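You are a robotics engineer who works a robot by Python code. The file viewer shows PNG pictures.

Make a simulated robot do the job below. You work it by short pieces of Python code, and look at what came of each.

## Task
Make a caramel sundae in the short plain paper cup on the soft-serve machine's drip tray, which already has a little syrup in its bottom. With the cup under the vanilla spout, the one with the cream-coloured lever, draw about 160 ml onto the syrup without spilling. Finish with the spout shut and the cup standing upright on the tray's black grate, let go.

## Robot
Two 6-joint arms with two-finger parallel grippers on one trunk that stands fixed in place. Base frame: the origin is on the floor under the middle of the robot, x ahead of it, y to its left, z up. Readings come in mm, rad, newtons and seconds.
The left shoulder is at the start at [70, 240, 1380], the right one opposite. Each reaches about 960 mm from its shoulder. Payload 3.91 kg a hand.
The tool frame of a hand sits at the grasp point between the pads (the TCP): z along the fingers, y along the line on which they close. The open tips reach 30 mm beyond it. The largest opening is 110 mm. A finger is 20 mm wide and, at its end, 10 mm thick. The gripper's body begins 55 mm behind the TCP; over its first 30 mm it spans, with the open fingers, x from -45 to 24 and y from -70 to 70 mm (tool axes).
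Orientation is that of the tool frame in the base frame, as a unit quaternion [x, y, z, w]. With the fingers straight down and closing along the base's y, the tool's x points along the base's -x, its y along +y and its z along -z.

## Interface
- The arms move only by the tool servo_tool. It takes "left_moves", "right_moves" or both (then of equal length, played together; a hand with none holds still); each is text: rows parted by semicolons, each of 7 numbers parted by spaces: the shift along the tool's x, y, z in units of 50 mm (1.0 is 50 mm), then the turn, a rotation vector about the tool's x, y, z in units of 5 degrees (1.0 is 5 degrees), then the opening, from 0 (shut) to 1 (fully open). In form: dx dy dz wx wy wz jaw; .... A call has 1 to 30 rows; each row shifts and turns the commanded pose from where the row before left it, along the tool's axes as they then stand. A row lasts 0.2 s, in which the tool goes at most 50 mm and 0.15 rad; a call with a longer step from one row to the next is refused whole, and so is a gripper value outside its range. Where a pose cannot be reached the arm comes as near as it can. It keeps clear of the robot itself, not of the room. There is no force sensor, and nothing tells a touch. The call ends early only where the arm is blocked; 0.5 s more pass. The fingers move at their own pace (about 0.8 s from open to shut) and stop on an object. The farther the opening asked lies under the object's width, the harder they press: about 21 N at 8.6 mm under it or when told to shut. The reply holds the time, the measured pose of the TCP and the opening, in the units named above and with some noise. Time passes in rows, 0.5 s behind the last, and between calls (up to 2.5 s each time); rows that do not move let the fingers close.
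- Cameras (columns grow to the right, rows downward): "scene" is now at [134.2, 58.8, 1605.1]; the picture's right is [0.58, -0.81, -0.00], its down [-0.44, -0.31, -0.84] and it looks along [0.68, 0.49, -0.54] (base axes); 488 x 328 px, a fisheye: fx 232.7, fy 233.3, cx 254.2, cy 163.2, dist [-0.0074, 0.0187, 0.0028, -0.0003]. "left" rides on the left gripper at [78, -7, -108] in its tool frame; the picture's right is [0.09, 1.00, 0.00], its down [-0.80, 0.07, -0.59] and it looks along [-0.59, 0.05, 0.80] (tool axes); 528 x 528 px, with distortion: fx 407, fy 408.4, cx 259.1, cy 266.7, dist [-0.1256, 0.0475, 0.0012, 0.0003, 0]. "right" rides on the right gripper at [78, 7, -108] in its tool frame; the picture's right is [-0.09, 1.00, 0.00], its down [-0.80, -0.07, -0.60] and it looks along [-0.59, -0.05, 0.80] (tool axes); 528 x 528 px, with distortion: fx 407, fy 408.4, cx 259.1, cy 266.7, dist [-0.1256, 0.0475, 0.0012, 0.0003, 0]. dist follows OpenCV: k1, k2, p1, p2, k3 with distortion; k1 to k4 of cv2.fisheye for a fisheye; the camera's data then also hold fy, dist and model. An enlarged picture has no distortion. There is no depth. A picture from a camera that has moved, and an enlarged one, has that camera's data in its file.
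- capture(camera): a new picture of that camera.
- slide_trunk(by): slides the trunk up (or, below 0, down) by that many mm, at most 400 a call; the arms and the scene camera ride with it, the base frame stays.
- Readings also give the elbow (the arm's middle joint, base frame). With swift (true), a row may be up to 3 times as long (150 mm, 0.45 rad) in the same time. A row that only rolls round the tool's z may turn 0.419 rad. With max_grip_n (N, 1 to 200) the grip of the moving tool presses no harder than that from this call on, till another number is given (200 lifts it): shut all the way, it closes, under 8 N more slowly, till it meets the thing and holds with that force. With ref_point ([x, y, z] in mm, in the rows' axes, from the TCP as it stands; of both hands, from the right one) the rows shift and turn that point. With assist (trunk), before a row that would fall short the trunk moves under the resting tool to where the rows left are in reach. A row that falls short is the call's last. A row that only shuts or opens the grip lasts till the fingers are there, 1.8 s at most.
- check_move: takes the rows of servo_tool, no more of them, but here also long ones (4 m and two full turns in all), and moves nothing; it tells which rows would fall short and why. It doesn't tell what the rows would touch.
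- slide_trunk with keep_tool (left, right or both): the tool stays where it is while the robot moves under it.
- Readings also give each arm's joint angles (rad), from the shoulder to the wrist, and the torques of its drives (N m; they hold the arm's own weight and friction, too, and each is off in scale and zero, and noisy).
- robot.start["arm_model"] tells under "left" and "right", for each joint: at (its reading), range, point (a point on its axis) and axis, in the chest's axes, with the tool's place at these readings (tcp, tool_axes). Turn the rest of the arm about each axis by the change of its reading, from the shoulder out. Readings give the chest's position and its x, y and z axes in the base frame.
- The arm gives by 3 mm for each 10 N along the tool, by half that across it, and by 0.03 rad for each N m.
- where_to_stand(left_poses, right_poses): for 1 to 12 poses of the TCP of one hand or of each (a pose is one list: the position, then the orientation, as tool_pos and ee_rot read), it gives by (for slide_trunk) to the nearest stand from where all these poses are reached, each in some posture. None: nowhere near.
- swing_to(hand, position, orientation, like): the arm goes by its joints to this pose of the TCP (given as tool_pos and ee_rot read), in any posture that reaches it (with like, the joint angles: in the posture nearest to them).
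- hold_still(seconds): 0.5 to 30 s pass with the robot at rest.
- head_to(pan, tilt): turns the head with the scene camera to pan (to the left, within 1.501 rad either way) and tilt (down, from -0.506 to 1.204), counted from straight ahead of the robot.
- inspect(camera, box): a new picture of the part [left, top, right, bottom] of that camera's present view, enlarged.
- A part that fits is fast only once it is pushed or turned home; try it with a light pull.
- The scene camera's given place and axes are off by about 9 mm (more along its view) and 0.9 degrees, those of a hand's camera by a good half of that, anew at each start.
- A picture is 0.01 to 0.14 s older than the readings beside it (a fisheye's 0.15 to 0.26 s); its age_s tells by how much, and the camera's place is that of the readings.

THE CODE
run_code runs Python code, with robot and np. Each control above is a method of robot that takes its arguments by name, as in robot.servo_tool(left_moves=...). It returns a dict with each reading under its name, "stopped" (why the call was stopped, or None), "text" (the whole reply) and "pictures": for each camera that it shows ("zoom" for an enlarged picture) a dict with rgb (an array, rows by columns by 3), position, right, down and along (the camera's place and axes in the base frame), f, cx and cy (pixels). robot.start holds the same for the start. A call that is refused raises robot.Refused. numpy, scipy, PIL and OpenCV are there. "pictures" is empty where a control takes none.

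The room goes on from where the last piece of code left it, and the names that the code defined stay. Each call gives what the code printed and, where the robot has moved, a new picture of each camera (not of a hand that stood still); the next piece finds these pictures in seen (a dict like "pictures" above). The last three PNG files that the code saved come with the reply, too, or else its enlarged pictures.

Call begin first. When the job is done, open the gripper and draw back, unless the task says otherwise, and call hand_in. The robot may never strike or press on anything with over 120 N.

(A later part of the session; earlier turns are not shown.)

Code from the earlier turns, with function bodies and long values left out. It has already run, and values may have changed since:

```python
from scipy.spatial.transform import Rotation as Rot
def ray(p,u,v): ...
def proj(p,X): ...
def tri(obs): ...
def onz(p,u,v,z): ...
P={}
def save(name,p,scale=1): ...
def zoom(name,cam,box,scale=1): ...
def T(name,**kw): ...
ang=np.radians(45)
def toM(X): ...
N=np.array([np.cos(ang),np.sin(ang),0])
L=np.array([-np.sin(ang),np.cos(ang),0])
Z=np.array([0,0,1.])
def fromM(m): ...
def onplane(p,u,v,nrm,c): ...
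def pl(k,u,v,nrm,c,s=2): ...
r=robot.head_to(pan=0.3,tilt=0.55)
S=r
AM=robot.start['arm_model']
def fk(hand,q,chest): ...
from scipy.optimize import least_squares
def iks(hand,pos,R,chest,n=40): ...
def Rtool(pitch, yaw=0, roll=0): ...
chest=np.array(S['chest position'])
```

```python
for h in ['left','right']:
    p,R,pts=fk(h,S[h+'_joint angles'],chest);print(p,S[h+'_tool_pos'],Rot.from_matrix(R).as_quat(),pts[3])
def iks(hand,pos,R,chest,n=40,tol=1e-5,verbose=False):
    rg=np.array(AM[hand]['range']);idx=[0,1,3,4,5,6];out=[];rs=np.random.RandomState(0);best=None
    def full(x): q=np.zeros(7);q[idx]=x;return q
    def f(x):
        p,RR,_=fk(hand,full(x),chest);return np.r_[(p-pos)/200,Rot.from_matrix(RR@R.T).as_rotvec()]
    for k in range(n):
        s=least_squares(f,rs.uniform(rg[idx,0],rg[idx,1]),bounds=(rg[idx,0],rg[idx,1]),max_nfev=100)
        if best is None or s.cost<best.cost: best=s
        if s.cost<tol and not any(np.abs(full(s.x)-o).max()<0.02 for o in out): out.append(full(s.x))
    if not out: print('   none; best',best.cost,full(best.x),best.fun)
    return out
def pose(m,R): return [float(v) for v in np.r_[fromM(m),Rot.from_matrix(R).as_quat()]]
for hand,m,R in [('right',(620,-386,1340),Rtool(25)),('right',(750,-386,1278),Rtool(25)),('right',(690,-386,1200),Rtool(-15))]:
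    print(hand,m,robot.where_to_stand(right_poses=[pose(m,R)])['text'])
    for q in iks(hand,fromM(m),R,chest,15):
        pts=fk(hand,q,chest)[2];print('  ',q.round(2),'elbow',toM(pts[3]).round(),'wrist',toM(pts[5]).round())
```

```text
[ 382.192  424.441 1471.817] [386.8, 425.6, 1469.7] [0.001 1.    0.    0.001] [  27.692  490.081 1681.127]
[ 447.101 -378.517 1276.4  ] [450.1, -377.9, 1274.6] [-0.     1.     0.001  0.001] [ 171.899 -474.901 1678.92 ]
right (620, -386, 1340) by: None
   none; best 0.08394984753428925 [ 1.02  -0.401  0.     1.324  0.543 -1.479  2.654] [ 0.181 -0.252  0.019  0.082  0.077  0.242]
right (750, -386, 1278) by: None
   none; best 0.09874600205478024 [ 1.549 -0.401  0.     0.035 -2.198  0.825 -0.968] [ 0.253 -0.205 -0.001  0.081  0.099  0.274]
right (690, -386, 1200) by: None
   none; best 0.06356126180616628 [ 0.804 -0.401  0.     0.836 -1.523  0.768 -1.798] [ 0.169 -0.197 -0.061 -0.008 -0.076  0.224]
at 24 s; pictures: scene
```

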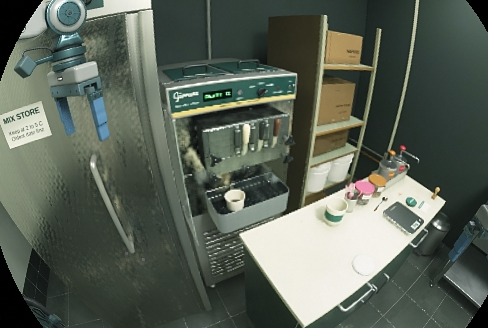

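```python
piv=np.array([822,-386,1166.]);g0=np.array([750,-386,1278.])
def arc(th,g=g0,pv=piv):
    t=np.radians(th);d=g-pv
    return pv+np.array([d[0]*np.cos(t)-d[2]*np.sin(t),d[1],d[0]*np.sin(t)+d[2]*np.cos(t)])
def Rarc(th,R0): return Rot.from_rotvec(-L*np.radians(th)).as_matrix()@R0
def show(hand,m,R,ch,n=10):
    for q in iks(hand,fromM(m),R,ch,n):
        pts=fk(hand,q,ch)[2];print('    ',q.round(2),'elbow',pts[3].round(),'wrist',pts[5].round())
for yaw,roll in [(0,0),(-20,0),(0,180)]:
    R0=Rtool(25,yaw,roll)
    print('yaw',yaw,'roll',roll)
    print('  pre');show('left',g0-110*toM(R0[:,2]),R0,chest)
    for th in [0,20,45]:
        print('  ',th,arc(th));show('left',arc(th),Rarc(th,R0),chest)
```

```text
yaw 0 roll 0
  pre
   none; best 0.0006886716521923009 [ 0.892 -0.401  0.     1.576  2.056  1.511  0.455] [ 0.017  0.028  0.002 -0.013  0.008 -0.007]
   0 [ 750. -386. 1278.]
     [ 0.92 -0.21  0.    1.37  2.22  1.4   0.6 ] elbow [ 401.  154. 1133.] wrist [ 682.  136. 1358.]
     [ 0.92 -0.21  0.    1.38 -0.92 -1.4  -2.54] elbow [ 401.  154. 1132.] wrist [ 681.  136. 1358.]
   20 [ 716.036 -386.    1246.62 ]
     [ 0.71 -0.3   0.    1.46 -1.29 -1.04 -2.36] elbow [ 339.  117. 1074.] wrist [ 645.  100. 1263.]
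   45 [ 691.892 -386.    1194.284]
     [ 0.54 -0.3   0.    1.34  1.12  0.81  1.45] elbow [ 290.  120. 1034.] wrist [ 636.   90. 1129.]
     [ 0.54 -0.3   0.    1.34 -2.02 -0.81 -1.69] elbow [ 290.  120. 1034.] wrist [ 636.   90. 1129.]
yaw -20 roll 0
  pre
     [ 0.8  -0.3   0.    1.84 -0.68 -1.51 -3.  ] elbow [ 365.  120. 1100.] wrist [ 557.  142. 1405.]
   0 [ 750. -386. 1278.]
     [ 0.85 -0.13  0.    1.54 -0.53 -1.33 -2.84] elbow [ 389.  188. 1107.] wrist [ 647.  185. 1358.]
   20 [ 716.036 -386.    1246.62 ]
     [ 0.64 -0.23  0.    1.64  2.32  0.91  0.32] elbow [ 323.  147. 1049.] wrist [ 611.  148. 1267.]
     [ 0.64 -0.23  0.    1.64 -0.82 -0.91 -2.82] elbow [ 323.  147. 1049.] wrist [ 611.  148. 1267.]
   45 [ 691.892 -386.    1194.284]
     [ 0.45 -0.23  0.    1.53 -1.64 -0.45 -2.15] elbow [ 262.  145. 1009.] wrist [ 599.  137. 1137.]
     [ 0.45 -0.23  0.    1.53  1.5   0.45  0.99] elbow [ 263.  145. 1009.] wrist [ 600.  137. 1137.]
yaw 0 roll 180
  pre
   none; best 0.0006907609495413226 [ 0.892 -0.401  0.     1.576 -1.086 -1.511  0.455] [ 0.018  0.028  0.002 -0.013  0.008 -0.007]
   0 [ 750. -386. 1278.]
     [ 0.92 -0.21  0.    1.37 -0.92 -1.4   0.6 ] elbow [ 401.  154. 1133.] wrist [ 681.  136. 1358.]
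   20 [ 716.036 -386.    1246.62 ]
     [ 0.71 -0.3   0.    1.46 -1.29 -1.04  0.78] elbow [ 339.  117. 1074.] wrist [ 645.  100. 1263.]
     [ 0.71 -0.3   0.    1.46  1.85  1.04 -2.36] elbow [ 339.  117. 1074.] wrist [ 646.   99. 1263.]
   45 [ 691.892 -386.    1194.284]
     [ 0.54 -0.3   0.    1.34 -2.02 -0.81  1.45] elbow [ 290.  120. 1034.] wrist [ 636.   90. 1129.]
     [ 0.54 -0.3   0.    1.34  1.12  0.81 -1.69] elbow [ 290.  120. 1034.] wrist [ 636.   90. 1129.]
at 24 s; pictures: none, as the robot has not moved
```

```python
robot.head_to(pan=1.4,tilt=0.45);save('hl',robot.capture(camera='scene')['pictures']['scene'],2)
robot.head_to(pan=-1.4,tilt=0.45);save('hr',robot.capture(camera='scene')['pictures']['scene'],2)
S=robot.head_to(pan=0.3,tilt=0.55)
q0=np.array(S['left_joint angles'])
wl=[q0,[0.2,2.3,0,2.35,2.5,-1.2,0.25],[0.3,1.2,0,2.35,2.5,-0.3,0.3],[0.3,0.3,0,2.3,2.5,0.8,0.3],[0.45,-0.05,0,2.1,2.5,1.1,0.3]]
for a,b in zip(wl[:-1],wl[1:]):
    for t in [0,.33,.66,1]:
        q=np.array(a)*(1-t)+np.array(b)*t;p,R,pts=fk('left',q,chest);print(q.round(2),'tcp',p.round(),'n',toM(p)[0].round(),'z',R[:,2].round(2),'x',R[:,0].round(2),'el',pts[3].round(),'wr',pts[5].round())
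```

```text
[ 0.19  2.48  0.    1.93  2.49 -1.47  0.22] tcp [ 382.  425. 1472.] n 571.0 z [ 0. -0. -1.] x [-1.  0. -0.] el [  28.  490. 1681.] wr [ 382.  425. 1662.]
[ 0.19  2.42  0.    2.07  2.5  -1.38  0.23] tcp [ 368.  395. 1424.] n 540.0 z [-0.02 -0.07 -1.  ] x [-1.    0.08  0.01] el [  29.  510. 1665.] wr [ 371.  408. 1614.]
[ 0.2   2.36  0.    2.21  2.5  -1.29  0.24] tcp [ 347.  363. 1382.] n 502.0 z [-0.04 -0.14 -0.99] x [-0.99  0.17  0.02] el [  31.  528. 1648.] wr [ 355.  389. 1570.]
[ 0.2   2.3   0.    2.35  2.5  -1.2   0.25] tcp [ 317.  327. 1343.] n 455.0 z [-0.07 -0.21 -0.97] x [-0.97  0.25  0.02] el [  34.  546. 1630.] wr [ 330.  368. 1528.]
[ 0.2   2.3   0.    2.35  2.5  -1.2   0.25] tcp [ 317.  327. 1343.] n 455.0 z [-0.07 -0.21 -0.97] x [-0.97  0.25  0.02] el [  34.  546. 1630.] wr [ 330.  368. 1528.]
[ 0.23  1.94  0.    2.35  2.5  -0.9   0.27] tcp [ 370.  275. 1346.] n 456.0 z [ 0.17 -0.66 -0.73] x [-0.93  0.13 -0.33] el [  54.  623. 1506.] wr [ 337.  400. 1486.]
[ 0.27  1.57  0.    2.35  2.5  -0.61  0.28] tcp [ 414.  240. 1386.] n 463.0 z [ 0.35 -0.9  -0.26] x [-0.85 -0.18 -0.49] el [  88.  650. 1365.] wr [ 349.  411. 1436.]
[ 0.3   1.2   0.    2.35  2.5  -0.3   0.3 ] tcp [ 450.  239. 1440.] n 487.0 z [ 0.45 -0.85  0.29] x [-0.76 -0.53 -0.37] el [ 132.  622. 1223.] wr [ 365.  400. 1385.]
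[ 0.3   1.2   0.    2.35  2.5  -0.3   0.3 ] tcp [ 450.  239. 1440.] n 487.0 z [ 0.45 -0.85  0.29] x [-0.76 -0.53 -0.37] el [ 132.  622. 1223.] wr [ 365.  400. 1385.]
[0.3  0.9  0.   2.33 2.5  0.06 0.3 ] tcp [ 495.  285. 1463.] n 551.0 z [ 0.59 -0.49  0.64] x [-0.63 -0.77 -0.  ] el [ 164.  562. 1122.] wr [ 382.  378. 1342.]
[0.3  0.61 0.   2.32 2.5  0.43 0.3 ] tcp [ 534.  341. 1437.] n 619.0 z [ 0.72 -0.01  0.69] x [-0.46 -0.75  0.47] el [ 188.  474. 1043.] wr [ 398.  343. 1305.]
[0.3 0.3 0.  2.3 2.5 0.8 0.3] tcp [ 564.  371. 1359.] n 661.0 z [0.81 0.4  0.42] x [-0.23 -0.45  0.87] el [205. 361. 990.] wr [ 410.  295. 1279.]
[0.3 0.3 0.  2.3 2.5 0.8 0.3] tcp [ 564.  371. 1359.] n 661.0 z [0.81 0.4  0.42] x [-0.23 -0.45  0.87] el [205. 361. 990.] wr [ 410.  295. 1279.]
[0.35 0.18 0.   2.23 2.5  0.9  0.3 ] tcp [ 593.  369. 1332.] n 680.0 z [0.83 0.48 0.28] x [-0.15 -0.3   0.94] el [227. 315. 987.] wr [ 435.  277. 1279.]
[0.4  0.07 0.   2.17 2.5  1.   0.3 ] tcp [ 620.  354. 1304.] n 689.0 z [0.85 0.52 0.12] x [-0.06 -0.14  0.99] el [247. 268. 990.] wr [ 459.  255. 1281.]
[ 0.45 -0.05  0.    2.1   2.5   1.1   0.3 ] tcp [ 646.  325. 1278.] n 686.0 z [ 0.86  0.51 -0.04] x [0.04 0.02 1.  ] el [266. 220. 999.] wr [ 483.  228. 1286.]
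at 31 s; pictures: scene, hl.png, hr.png
```

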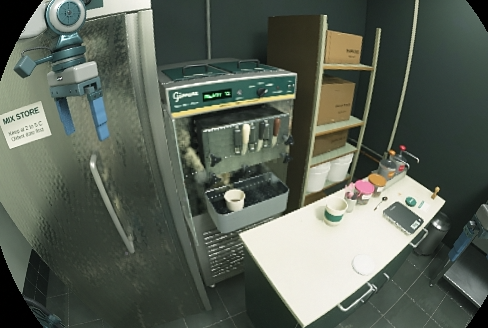

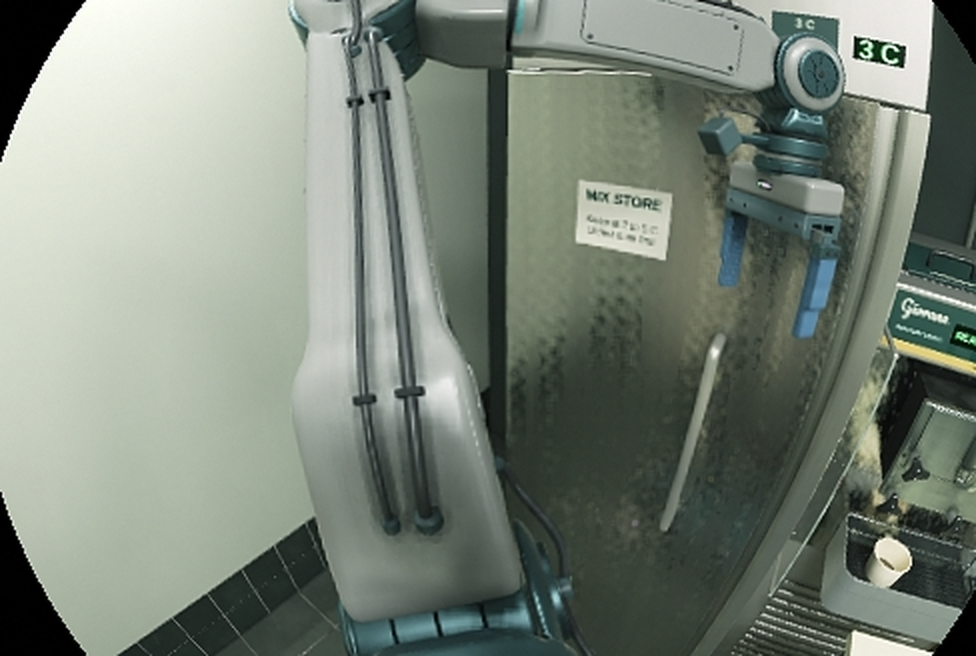

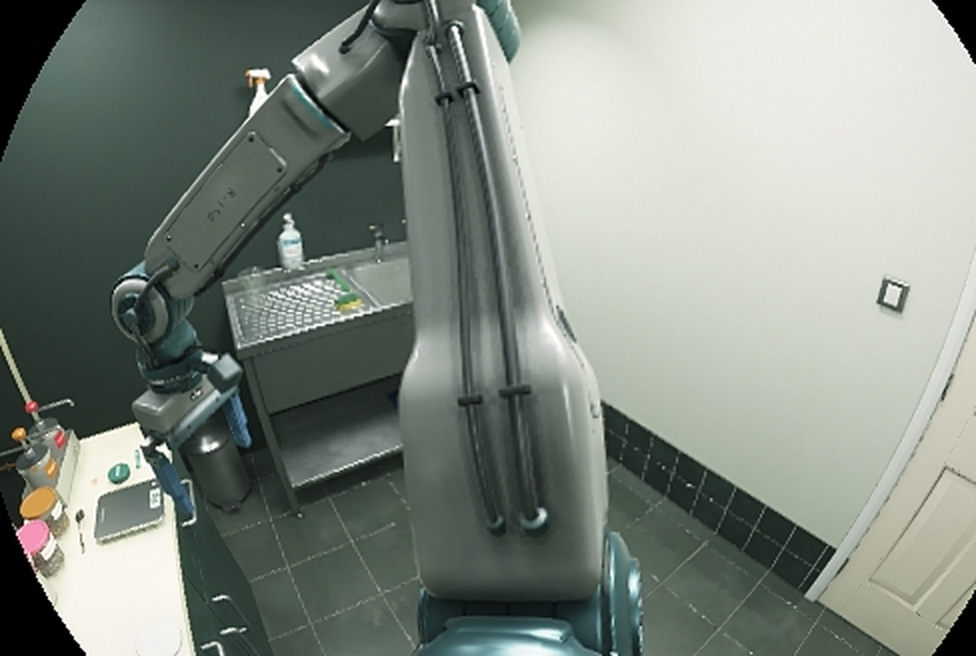

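```python
w=onz(P['hl'],150/2,640/2,0),onz(P['hl'],310/2,560/2,0);print([toM(x) for x in w], toM([88,650,0]))
def swq(hand,q):
    global S
    ch=np.array(S['chest position'])
    p,R,_=fk(hand,q,ch)
    S=robot.swing_to(hand=hand,position=[float(v) for v in p],orientation=[float(v) for v in Rot.from_matrix(R).as_quat()],like=[float(v) for v in q])
    print(S['stopped'],S['time'],S[hand+'_tool_pos'],S[hand+'_joint angles'],S['chest position'])
    return np.abs(np.array(S[hand+'_joint angles'])-q).max()
assert min(toM(x)[1] for x in w)>600
for q in [[0.2,2.3,0,2.35,2.5,-1.2,0.25],[0.25,1.1,0,2.35,2.5,-0.4,0.3]]:
    e=swq('left',np.array(q))
    if e>0.25: break
```

```text
[array([-252.158, 1461.441,    0.   ]), array([ 518.375, 1318.444,    0.   ])] [521.845 397.394   0.   ]
None 32.1 [318.1, 326.4, 1341.9] [0.209, 2.297, 0.0, 2.358, 2.492, -1.201, 0.258] [2.0, 0.1, 1357.1]
Traceback (most recent call last):
  File "code14", line 12, in <module>
    e=swq('left',np.array(q))
  File "code14", line 7, in swq
    S=robot.swing_to(hand=hand,position=[float(v) for v in p],orientation=[float(v) for v in Rot.from_matrix(R).as_quat()],like=[float(v) for v in q])
Refused: it found no way there; nothing moved
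at 32 s; pictures: scene, left
```

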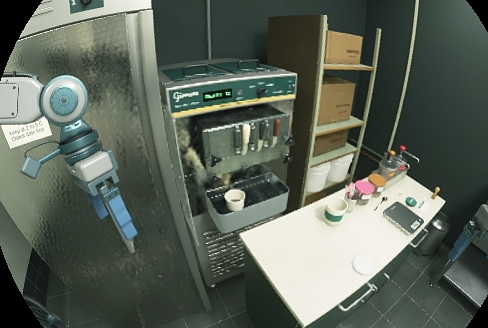

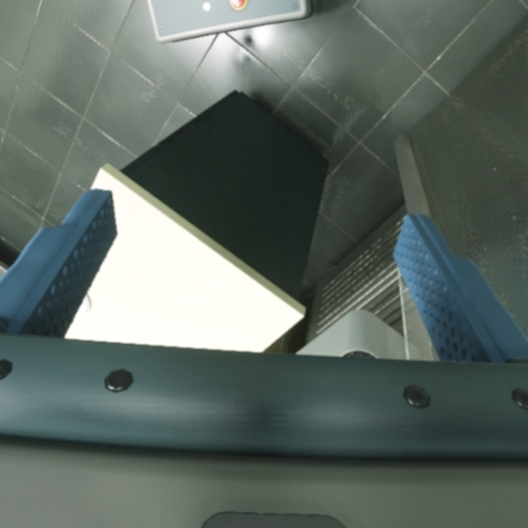

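```python
for q in [[0.2,1.3,0,2.25,2.5,-0.8,0.3],[0.1,0.9,0,2.25,2.5,-0.6,0.3],[0.0,0.5,0,2.25,2.5,-0.5,0.3],[0.2,1.8,0,2.25,2.5,-1.0,0.3]]:
    p,R,pts=fk('left',q,chest);print(q,p.round(),toM(p).round(),R[:,2])
    try:
        e=swq('left',np.array(q));print('ok',e);break
    except robot.Refused as ex: print(ex)
```

```text
[0.2, 1.3, 0, 2.25, 2.5, -0.8, 0.3] [ 426.  248. 1343.] [ 477. -126. 1343.] [ 0.213 -0.967 -0.137]
None 35.8 [428.7, 247.6, 1340.8] [-0.14, 1.84, 0.0, 2.253, 0.248, 0.672, 2.545] [2.9, 0.3, 1359.7]
ok 2.252
at 36 s; pictures: scene, left
```

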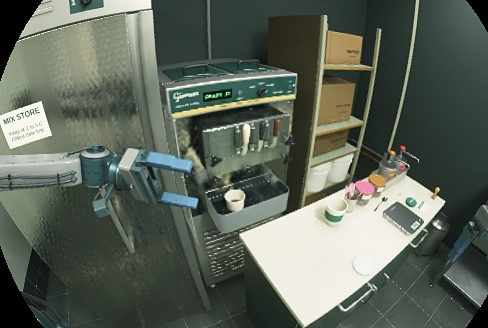

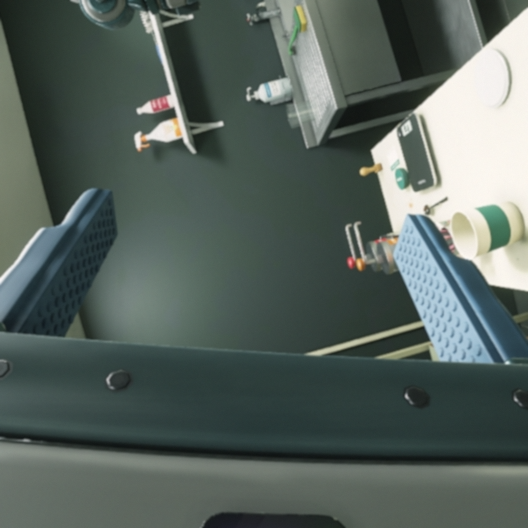

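```python
def pathinfo(hand,qa,qb):
    ch=np.array(S['chest position']);o=[]
    for t in np.linspace(0,1,21):
        p,R,pts=fk(hand,np.array(qa)*(1-t)+np.array(qb)*t,ch);o.append(np.r_[toM(p+30*R[:,2]),pts[3][2]])
    o=np.array(o);return 'max n %.0f min z %.0f l %.0f..%.0f'%(o[:,0].max(),o[:,2].min(),o[:,1].min(),o[:,1].max())
qa=np.array(S['left_joint angles'])
for m,R in [((520,-330,1250),Rtool(5,-65)),((560,-330,1230),Rtool(10,-45))]:
    print(m,robot.where_to_stand(left_poses=[pose(m,R)])['text'])
    for q in iks('left',fromM(m),R,chest,20):
        print(q.round(2),pathinfo('left',qa,q))
```

```text
(520, -330, 1250) by: 0.0
[ 0.3  -0.21  0.    2.26 -2.86  1.16 -0.35] max n 534 min z 1208 l -358..-135
[ 0.3  -0.21  0.    2.26  0.29 -1.16  2.79] max n 639 min z 1246 l -358..-151
(560, -330, 1230) by: -200.0
[ 0.31 -0.36  0.    2.18 -0.19 -1.08  2.91] max n 664 min z 1227 l -352..-151
at 36 s; pictures: scene
```

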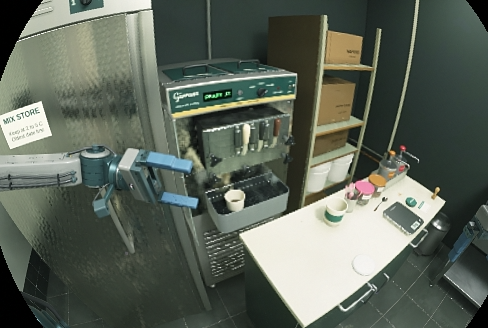

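```python
for q in [[0.2,-0.15,0,2.25,2.6,0.8,0.2],[0.3,-0.15,0,2.25,2.7,1.1,0.15],[0.1,-0.1,0,2.25,2.6,0.8,0.2]]:
    p,R,pts=fk('left',q,chest);print(q,p.round(),toM(p).round(),toM(R[:,2]),toM(R[:,0]),pathinfo('left',qa,q))
    print(robot.where_to_stand(left_poses=[pose(toM(p),R)])['text'])
```

```text
[0.2, -0.15, 0, 2.25, 2.6, 0.8, 0.2] [ 591.  278. 1245.] [ 615. -221. 1245.] [ 0.911 -0.402  0.093] [-0.085  0.037  0.996] max n 690 min z 1250 l -234..-64
by: 0.0
[0.3, -0.15, 0, 2.25, 2.7, 1.1, 0.15] [ 604.  272. 1240.] [ 620. -235. 1240.] [ 0.893 -0.433 -0.122] [ 0.128 -0.014  0.992] max n 712 min z 1238 l -249..-26
by: 0.0
[0.1, -0.1, 0, 2.25, 2.6, 0.8, 0.2] [ 577.  289. 1196.] [ 613. -204. 1196.] [ 0.916 -0.401  0.018] [-0.049 -0.069  0.996] max n 689 min z 1199 l -217..-65
by: 0.0
at 36 s; pictures: scene
```

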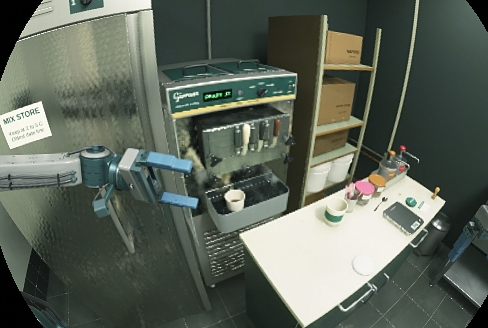

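```python
S=robot.servo_tool(left_moves='0 0 0 0 0 0 0.2')
try:
    print(swq('left',np.array([0.3,-0.21,0,2.26,0.29,-1.16,2.79])))
except robot.Refused as ex: print(ex)
```

```text
it found no way there; nothing moved
at 38 s; pictures: scene, left
```

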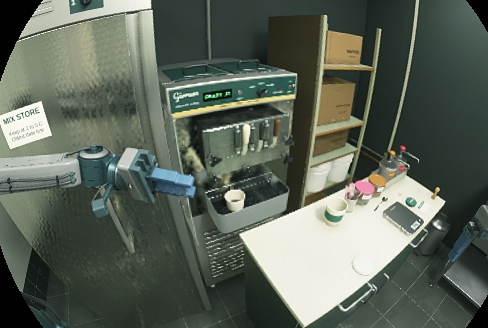

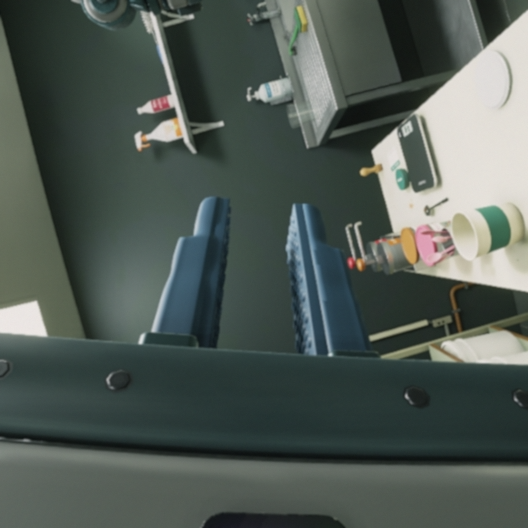

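```python
def stray(hand,qa,qb):
    ch=np.array(S['chest position']);ps=np.array([fk(hand,np.array(qa)*(1-t)+np.array(qb)*t,ch)[0] for t in np.linspace(0,1,21)])
    a,b=ps[0],ps[-1];d=b-a;t=np.clip((ps-a)@d/(d@d),0,1);return np.linalg.norm(ps-a-t[:,None]*d,axis=1).max().round(),(min(a[2],b[2])-ps[:,2].min()).round()
print(stray('left',qa,[0.3,-0.21,0,2.26,0.29,-1.16,2.79]))
print(stray('left',[0.2,2.3,0,2.35,2.5,-1.2,0.25],[0.2,1.3,0,2.25,2.5,-0.8,0.3]))
print(stray('left',[0.2,2.3,0,2.35,2.5,-1.2,0.25],[0.25,1.1,0,2.35,2.5,-0.4,0.3]))
def cur(hand): return np.array(S[hand+'_tool_pos']),Rot.from_quat(S[hand+'_ee_rot']).as_matrix()
def rows_for(p0,R0,poses,jaw):
    rows=[]
    for i,(p,R) in enumerate(poses):
        j=jaw[i] if np.ndim(jaw) else jaw
        d=R0.T@(p-p0)/50;w=np.degrees(Rot.from_matrix(R0.T@R).as_rotvec())/5
        rows.append(' '.join('%.5f'%v for v in np.r_[d,w,j]));p0,R0=p,R
    return rows
def interp(p0,R0,p1,R1,step=25,astep=0.08,n=None):
    rv=Rot.from_matrix(R0.T@R1).as_rotvec()
    n=n or max(1,int(np.ceil(max(np.linalg.norm(p1-p0)/step,np.linalg.norm(rv)/astep))))
    return [(p0+(p1-p0)*t,R0@Rot.from_rotvec(rv*t).as_matrix()) for t in np.arange(1,n+1)/n]
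p0,R0=cur('left')
print(robot.check_move(left_moves=';'.join(rows_for(p0,R0,interp(p0,R0,fromM((520,-330,1250)),Rtool(5,-65),n=15),0.2)))['text'])
```

```text
(np.float64(131.0), np.float64(5.0))
(np.float64(13.0), np.float64(12.0))
(np.float64(37.0), np.float64(9.0))
left hand would fall short: row 8, 9, 10, 11, 12, 13, 14, 15 (row 8: joint 2 at its end (1 is at the shoulder); short by 11.0 mm and 0.105 rad; another posture of the arm reaches the last pose; with assist the robot looks for a place from which the rows are in reach)
at 38 s; pictures: scene
```

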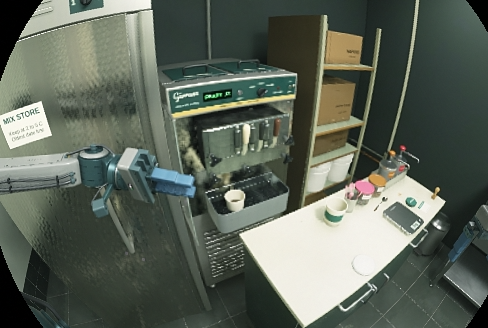

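```python
cands=[[-0.14,1.3,0,2.25,0.25,0.67,2.5],[-0.2,0.9,0,2.1,0.25,0.67,2.4],[-0.2,0.4,0,2.1,0.6,0.67,2.0],[-0.1,0.1,0,2.1,1.0,-0.67,2.0],[0.1,0.1,0,2.1,1.0,-0.9,2.0]]
for q in cands:
    p,R,pts=fk('left',q,chest);print(q,p.round(),toM(p).round(),toM(R[:,2]),pathinfo('left',qa,q),stray('left',qa,q))
```

```text
[-0.14, 1.3, 0, 2.25, 0.25, 0.67, 2.5] [ 425.  264. 1333.] [ 488. -114. 1333.] [-0.424 -0.827  0.369] max n 476 min z 1339 l -151..-139 (np.float64(1.0), np.float64(0.0))
[-0.2, 0.9, 0, 2.1, 0.25, 0.67, 2.4] [ 468.  314. 1256.] [ 553. -109. 1256.] [-0.085 -0.794  0.602] max n 552 min z 1276 l -151..-133 (np.float64(16.0), np.float64(0.0))
[-0.2, 0.4, 0, 2.1, 0.6, 0.67, 2.0] [ 470.  335. 1223.] [ 569.  -96. 1223.] [ 0.414 -0.419  0.808] max n 583 min z 1250 l -151..-109 (np.float64(34.0), np.float64(0.0))
[-0.1, 0.1, 0, 2.1, 1.0, -0.67, 2.0] [ 545.  164. 1076.] [ 501. -270. 1076.] [ 0.224 -0.974 -0.03 ] max n 633 min z 1077 l -299..-151 (np.float64(140.0), np.float64(0.0))
[0.1, 0.1, 0, 2.1, 1.0, -0.9, 2.0] [ 577.  141. 1142.] [ 508. -308. 1142.] [ 0.076 -0.996 -0.04 ] max n 651 min z 1142 l -338..-151 (np.float64(155.0), np.float64(1.0))
at 38 s; pictures: none, as the robot has not moved
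```

```python
for q in [cands[2],cands[3],cands[1],cands[0]]:
    try:
        e=swq('left',np.array(q));print('ok',q,e);break
    except robot.Refused as ex: print(q,ex)
```

```text
[-0.2, 0.4, 0, 2.1, 0.6, 0.67, 2.0] it found no way there; nothing moved
[-0.1, 0.1, 0, 2.1, 1.0, -0.67, 2.0] it found no way there; nothing moved
[-0.2, 0.9, 0, 2.1, 0.25, 0.67, 2.4] it found no way there; nothing moved
[-0.14, 1.3, 0, 2.25, 0.25, 0.67, 2.5] it found no way there; nothing moved
at 38 s; pictures: scene
```

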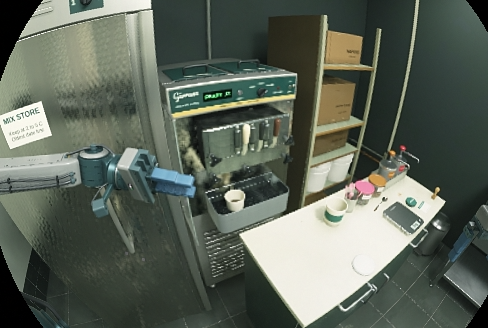

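```python
def jpath(hand,qb,n):
    qa=np.array(S[hand+'_joint angles']);ch=np.array(S['chest position']);p0,R0=cur(hand)
    pa,Ra,_=fk(hand,qa,ch);out=[]
    for t in np.arange(1,n+1)/n:
        p,R,_=fk(hand,qa*(1-t)+np.array(qb)*t,ch);out.append((p+p0-pa,R@Ra.T@R0))
    return p0,R0,out
print(S['left_joint angles'])
for qb,n in [([-0.14,1.3,0,2.25,0.25,0.67,2.5],6),([-0.2,0.4,0,2.1,0.6,0.67,2.0],16)]:
    p0,R0,ps=jpath('left',qb,n)
    print(robot.check_move(left_moves=';'.join(rows_for(p0,R0,ps,0.2)))['text'])
```

```text
[-0.113, 1.808, 0.0, 2.258, 0.192, 0.663, 2.608]
every row is in reach
left hand would fall short: row 12, 13, 14, 15, 16 (row 12: joint 5 at its end (1 is at the shoulder); short by 12.0 mm and 0.087 rad; another posture of the arm reaches the last pose; with assist the robot looks for a place from which the rows are in reach)
at 38 s; pictures: scene
```

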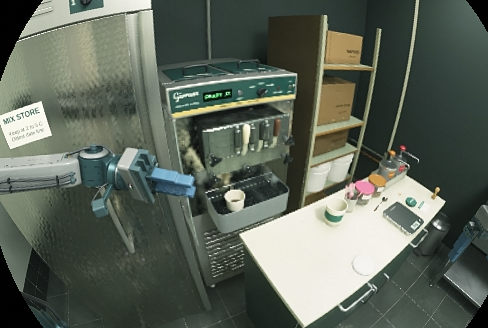

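```python
def servo(hand,rows,**kw):
    global S
    for i in range(0,len(rows),30):
        S=robot.servo_tool(**{hand+'_moves':';'.join(rows[i:i+30])},**kw)
        if S['stopped']: print('STOPPED',S['stopped']);break
    return S
def st(hand):
    print('t',S['time'],hand,'m',toM(S[hand+'_tool_pos']).round(1),'q',S[hand+'_joint angles'],'open',S[hand+'_opening'],'chest',S['chest position'][2],'elbow',S[hand+'_elbow'])
for k in range(3):
    q=np.array(S['left_joint angles']);q[1]-=0.2
    p0,R0,ps=jpath('left',q,3)
    servo('left',rows_for(p0,R0,ps,0.2));st('left')
```

```text
t 39.1 left m [ 480.5 -123.7 1340.1] q [-0.152, 1.655, 0.0, 2.26, 0.279, 0.674, 2.512] open 22.2 chest 1360.6 elbow [98.4, 649.1, 1393.1]
t 40.1 left m [ 484.7 -118.7 1336.2] q [-0.159, 1.473, 0.0, 2.258, 0.311, 0.679, 2.484] open 22.2 chest 1359.4 elbow [84.0, 647.1, 1316.8]
t 41.2 left m [ 489.7 -112.4 1333.2] q [-0.159, 1.274, 0.0, 2.258, 0.314, 0.684, 2.48] open 22.2 chest 1359.4 elbow [71.6, 632.8, 1238.2]
at 41 s; pictures: scene, left
```

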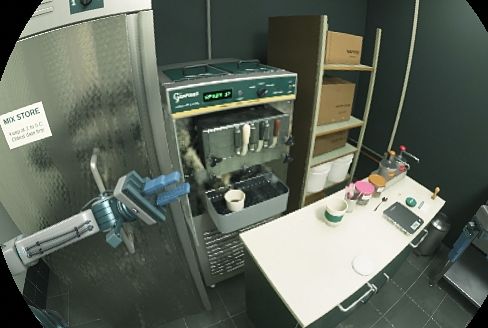

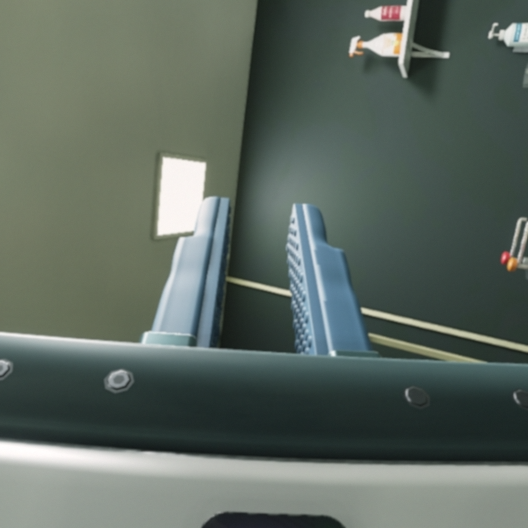

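```python
def jgo(hand,qb,jaw,dq=0.1,chunk=8):
    qb=np.array(qb,float)
    for it in range(12):
        q=np.array(S[hand+'_joint angles']);d=np.abs(qb-q).max()
        if d<0.06: break
        n=int(np.ceil(d/dq));k=min(n,chunk);qt=q+(qb-q)*k/n
        m=k
        while True:
            p0,R0,ps=jpath(hand,qt,m);rows=rows_for(p0,R0,ps,jaw)
            a=np.array([[float(v) for v in r.split()] for r in rows])
            if np.linalg.norm(a[:,:3],axis=1).max()<0.9 and np.linalg.norm(a[:,3:6],axis=1).max()<1.6: break
            m+=1
        servo(hand,rows);st(hand)
        if S['stopped'] or np.abs(np.array(S[hand+'_joint angles'])-qt).max()>0.3: print('deviates',qt);return False
        if k==n: break
    return True
W1=[-0.1,0.0,0,2.25,0.3,0.45,2.48];W2=[-0.05,-0.15,0,2.25,2.5,0.45,0.3]
print(pathinfo('left',S['left_joint angles'],W1),pathinfo('left',W1,W2))
jgo('left',W1,0.2)
```

```text
max n 527 min z 1316 l -146..-132 max n 614 min z 1194 l -212..-127
t 43.9 left m [ 511.5 -119.9 1304.9] q [-0.124, 0.497, 0.0, 2.248, 0.305, 0.552, 2.484] open 22.2 chest 1359.8 elbow [47.1, 436.3, 999.5]
t 45.5 left m [ 514.5 -143.3 1289.7] q [-0.098, -0.002, 0.0, 2.25, 0.304, 0.449, 2.478] open 22.2 chest 1359.8 elbow [50.5, 239.0, 951.6]
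at 45 s; pictures: scene, left
```

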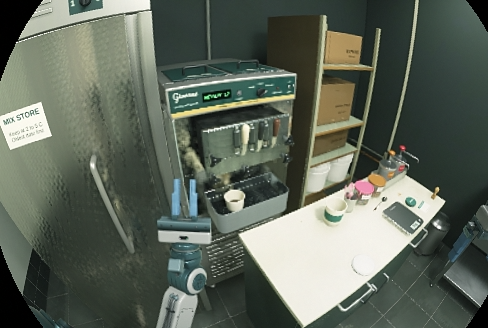

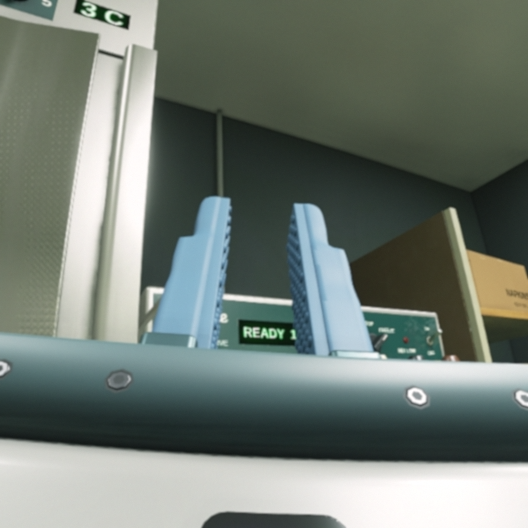

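```python
ok=jgo('left',W2,0.2)
def go(hand,m,R,jaw,step=25,astep=0.08,check=True,**kw):
    p0,R0=cur(hand);rows=rows_for(p0,R0,interp(p0,R0,fromM(m),R,step,astep),jaw)
    if check and len(rows)<=30:
        t=robot.check_move(**{hand+'_moves':';'.join(rows)})['text']
        if 'every row is in reach' not in t: print(t);return False
    servo(hand,rows,**kw);st(hand)
    p,RR=cur(hand);print('   err',(toM(p)-m).round(1),np.degrees(Rot.from_matrix(RR@R.T).magnitude()).round(2))
    return not S['stopped']
if ok: go('left',(620,-290,1120),Rtool(-5,-25),1.0)
```

```text
t 47.7 left m [ 564.9 -126.8 1259.1] q [-0.079, -0.051, 0.0, 2.25, 1.114, 0.45, 1.677] open 22.2 chest 1360.7 elbow [63.1, 219.2, 952.7]
t 49.8 left m [ 587.  -158.7 1209.5] q [-0.063, -0.113, 0.0, 2.25, 1.902, 0.445, 0.894] open 22.2 chest 1360.7 elbow [65.3, 196.2, 953.1]
t 52.3 left m [ 579.5 -202.  1184.8] q [-0.051, -0.145, 0.0, 2.248, 2.492, 0.449, 0.307] open 22.2 chest 1360.7 elbow [71.0, 181.6, 952.0]
left hand would fall short: row 5 (row 5: the arm would meet the robot's body; short by 9.0 mm and 0.017 rad; the last pose is in reach with the trunk moved by 50.0 mm; with assist the robot looks for a place from which the rows are in reach)
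at 52 s; pictures: scene, left
```

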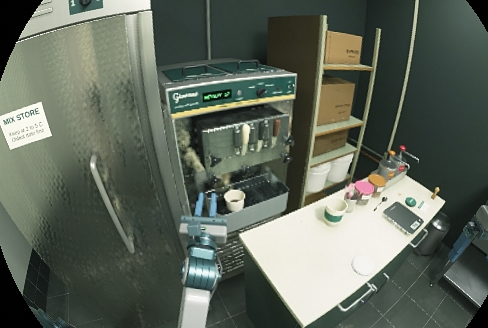

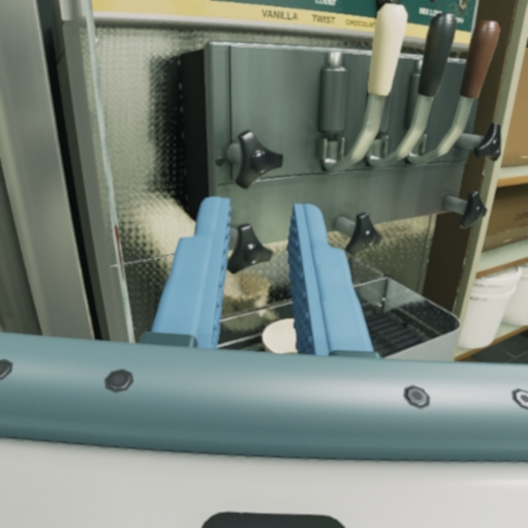

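```python
def zoomat(name,cam,m,half,scale=2):
    p=robot.capture(camera=cam)['pictures'][cam];c=proj(p,fromM(m))[0];H,W=p['rgb'].shape[:2]
    hx=half;hy=half*H/W
    c=np.clip(c,[hx,hy],[W-hx,H-hy])
    return zoom(name,cam,[int(round(c[0]-hx)),int(round(c[1]-hy)),int(round(c[0]+hx)),int(round(c[1]+hy))],scale)
zoom('la','left',[270,0,490,220],2)
zoom('lb','left',[300,110,390,200],2)
go('left',(650,-240,1120),Rtool(5,-40),1.0)
```

```text
left hand would fall short: row 4, 5 (row 4: joint 4 at its end (1 is at the shoulder); short by 10.0 mm and 0.052 rad; another posture of the arm reaches the last pose; with assist the robot looks for a place from which the rows are in reach)
at 52 s; pictures: scene, la.png, lb.png
```

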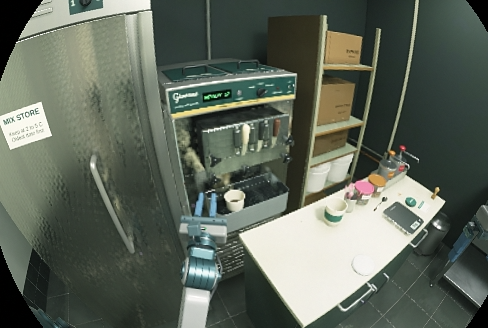

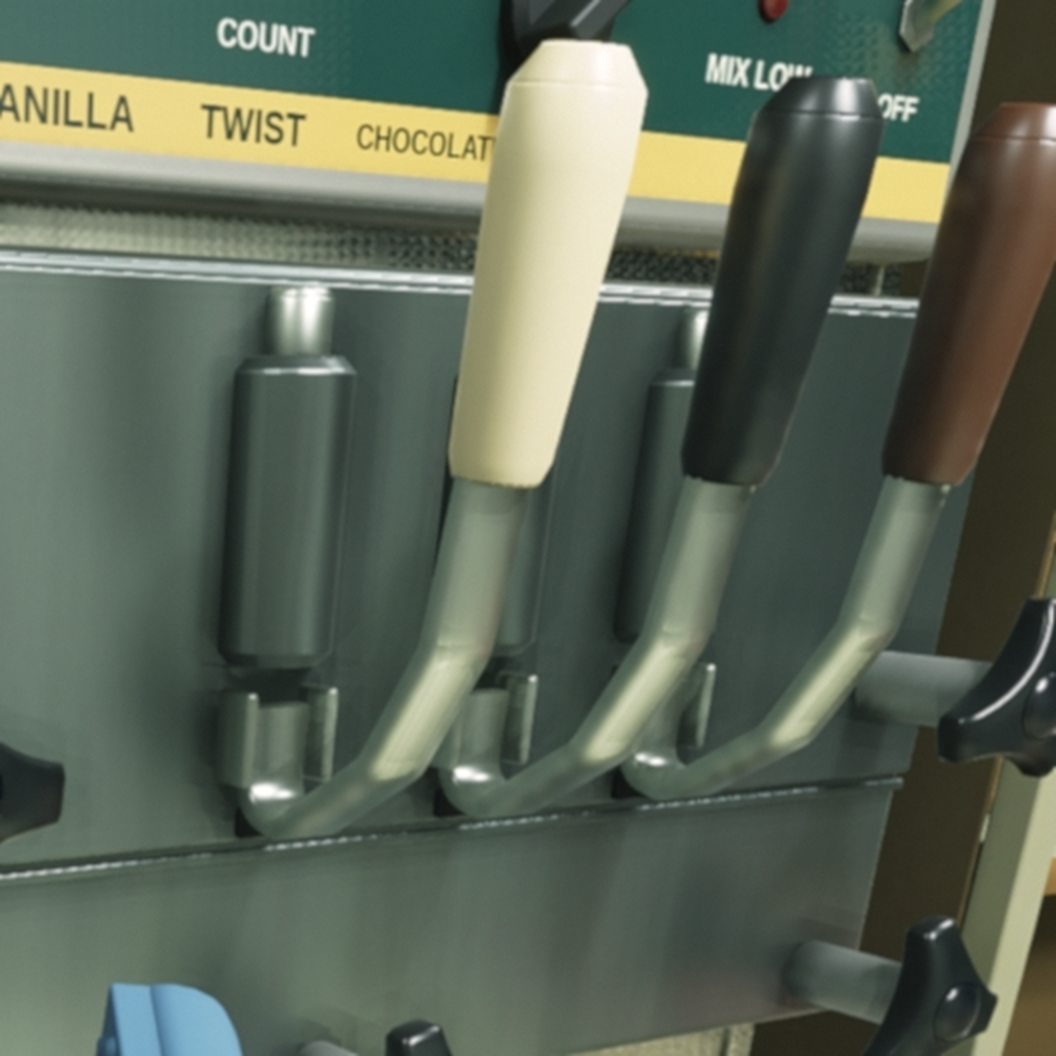

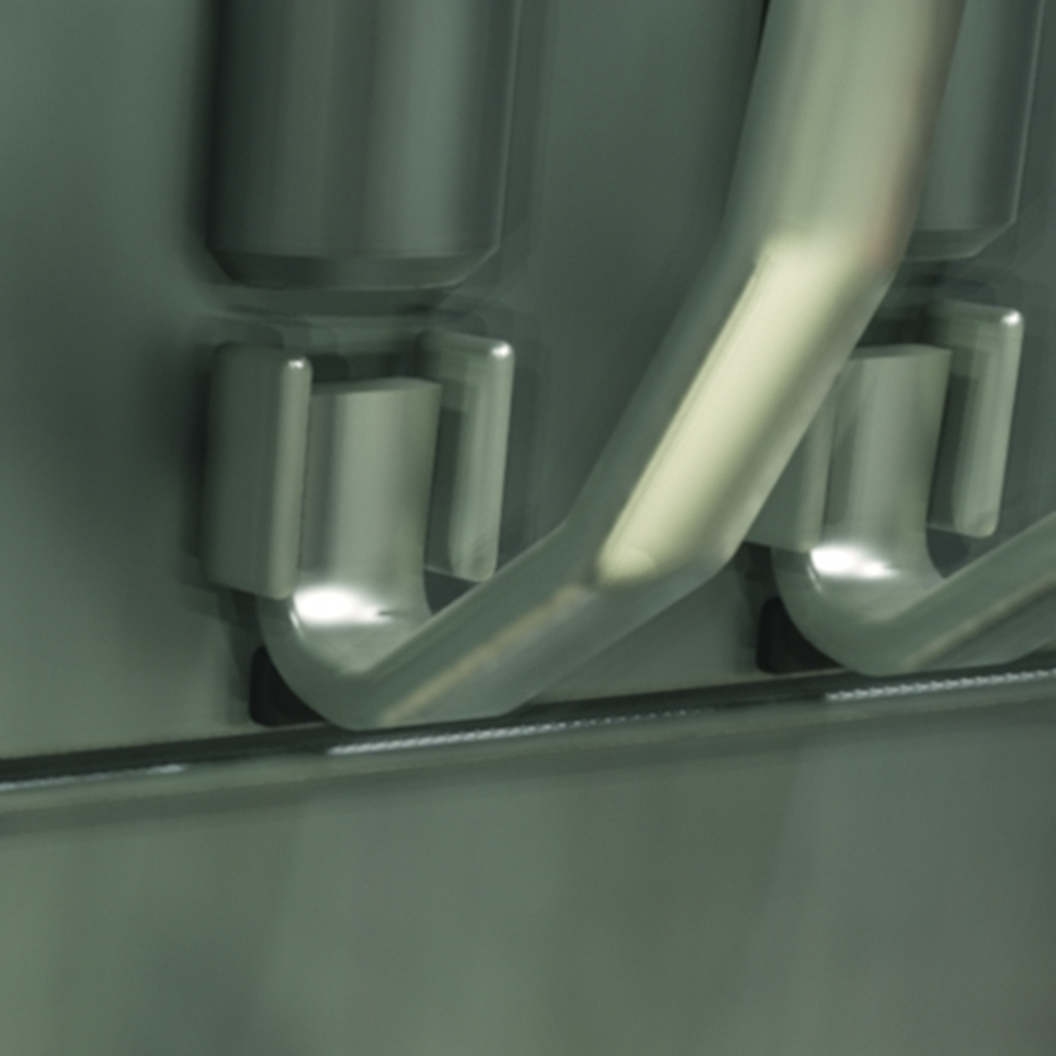

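```python
P['l_a']=robot.capture(camera='left')['pictures']['left']
go('left',(675,-300,1120),Rtool(5,-28),1.0)
zoomat('lc','left',(870,-383,905),70)
```

```text
t 54.4 left m [ 673.8 -299.5 1119.7] q [0.239, -0.091, 0.0, 1.878, 2.611, 0.681, 0.367] open 109.4 chest 1360.7 elbow [185.3, 200.0, 968.5]
   err [-1.2  0.5 -0.3] 0.17
at 54 s; pictures: scene, left, lc.png
```

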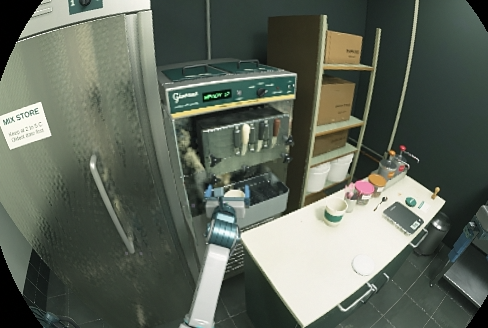

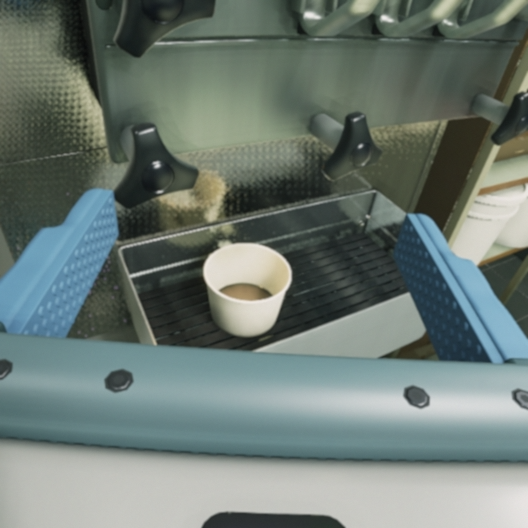

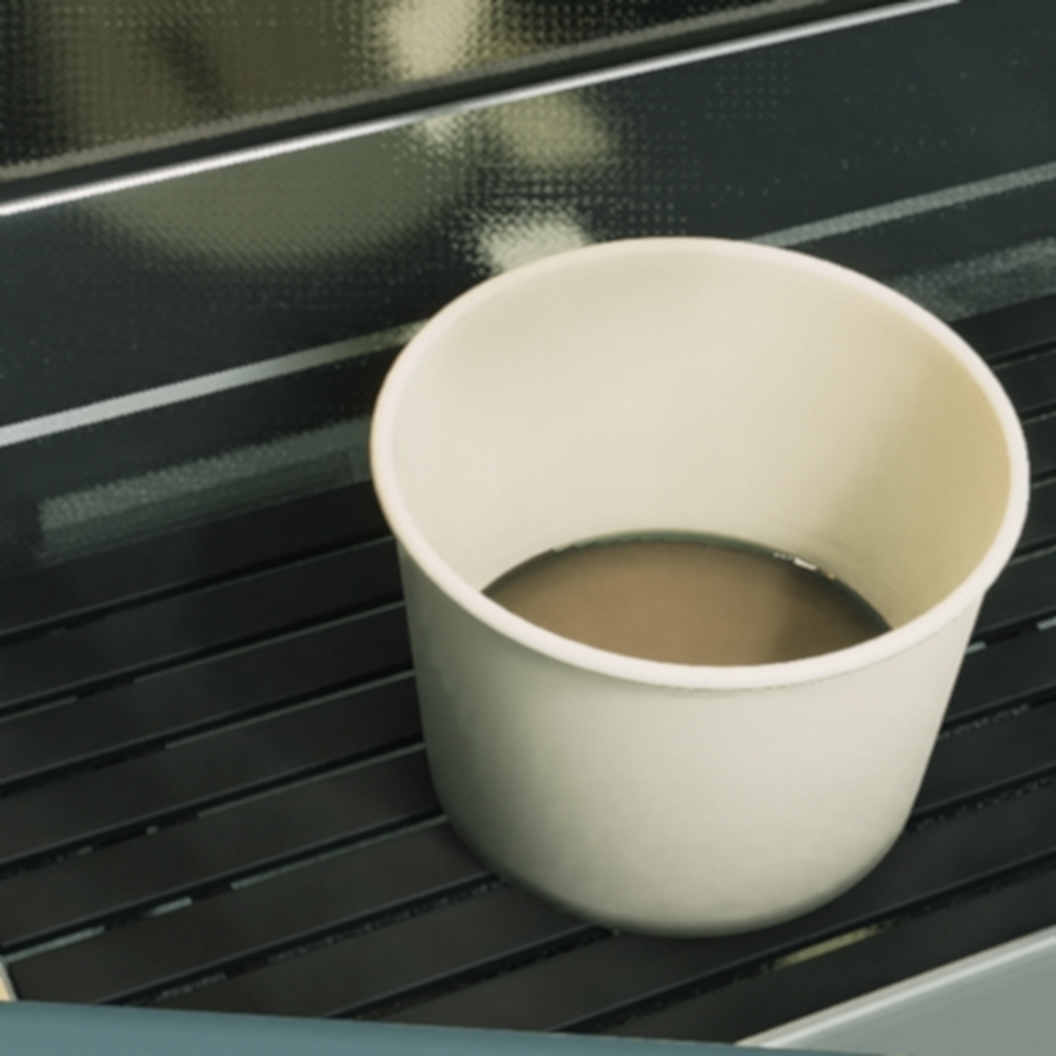

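```python
V={}
def view(name,hand,targets):
    V[name]=dict(hand=hand,pos=np.array(S[hand+'_tool_pos']),R=Rot.from_quat(S[hand+'_ee_rot']).as_matrix())
    P[name]=robot.capture(camera=hand)['pictures'][hand]
    for t,m,h in targets: zoomat(name+'_'+t,hand,m,h)
cupm=(875,-405,905)
view('v1','left',[('cup',cupm,60)])
if go('left',(660,-290,1260),Rtool(30,-30),1.0): view('v2','left',[('cup',cupm,60)])
if go('left',(690,-400,1060),Rtool(-5,-22),1.0): view('v3','left',[('cup',cupm,70)])
```

```text
t 56.1 left m [ 659.  -289.8 1260.2] q [0.642, -0.072, 0.0, 2.039, 2.848, 1.641, 0.086] open 109.4 chest 1359.5 elbow [330.3, 209.8, 1046.9]
   err [-1.   0.2  0.2] 0.19
left hand would fall short: row 9, 10 (row 9: the arm would meet the robot's body; short by 22.0 mm and 0.052 rad; another posture of the arm reaches the last pose; with assist the robot looks for a place from which the rows are in reach)
at 56 s; pictures: scene, left, v1_cup.png, v2_cup.png
```

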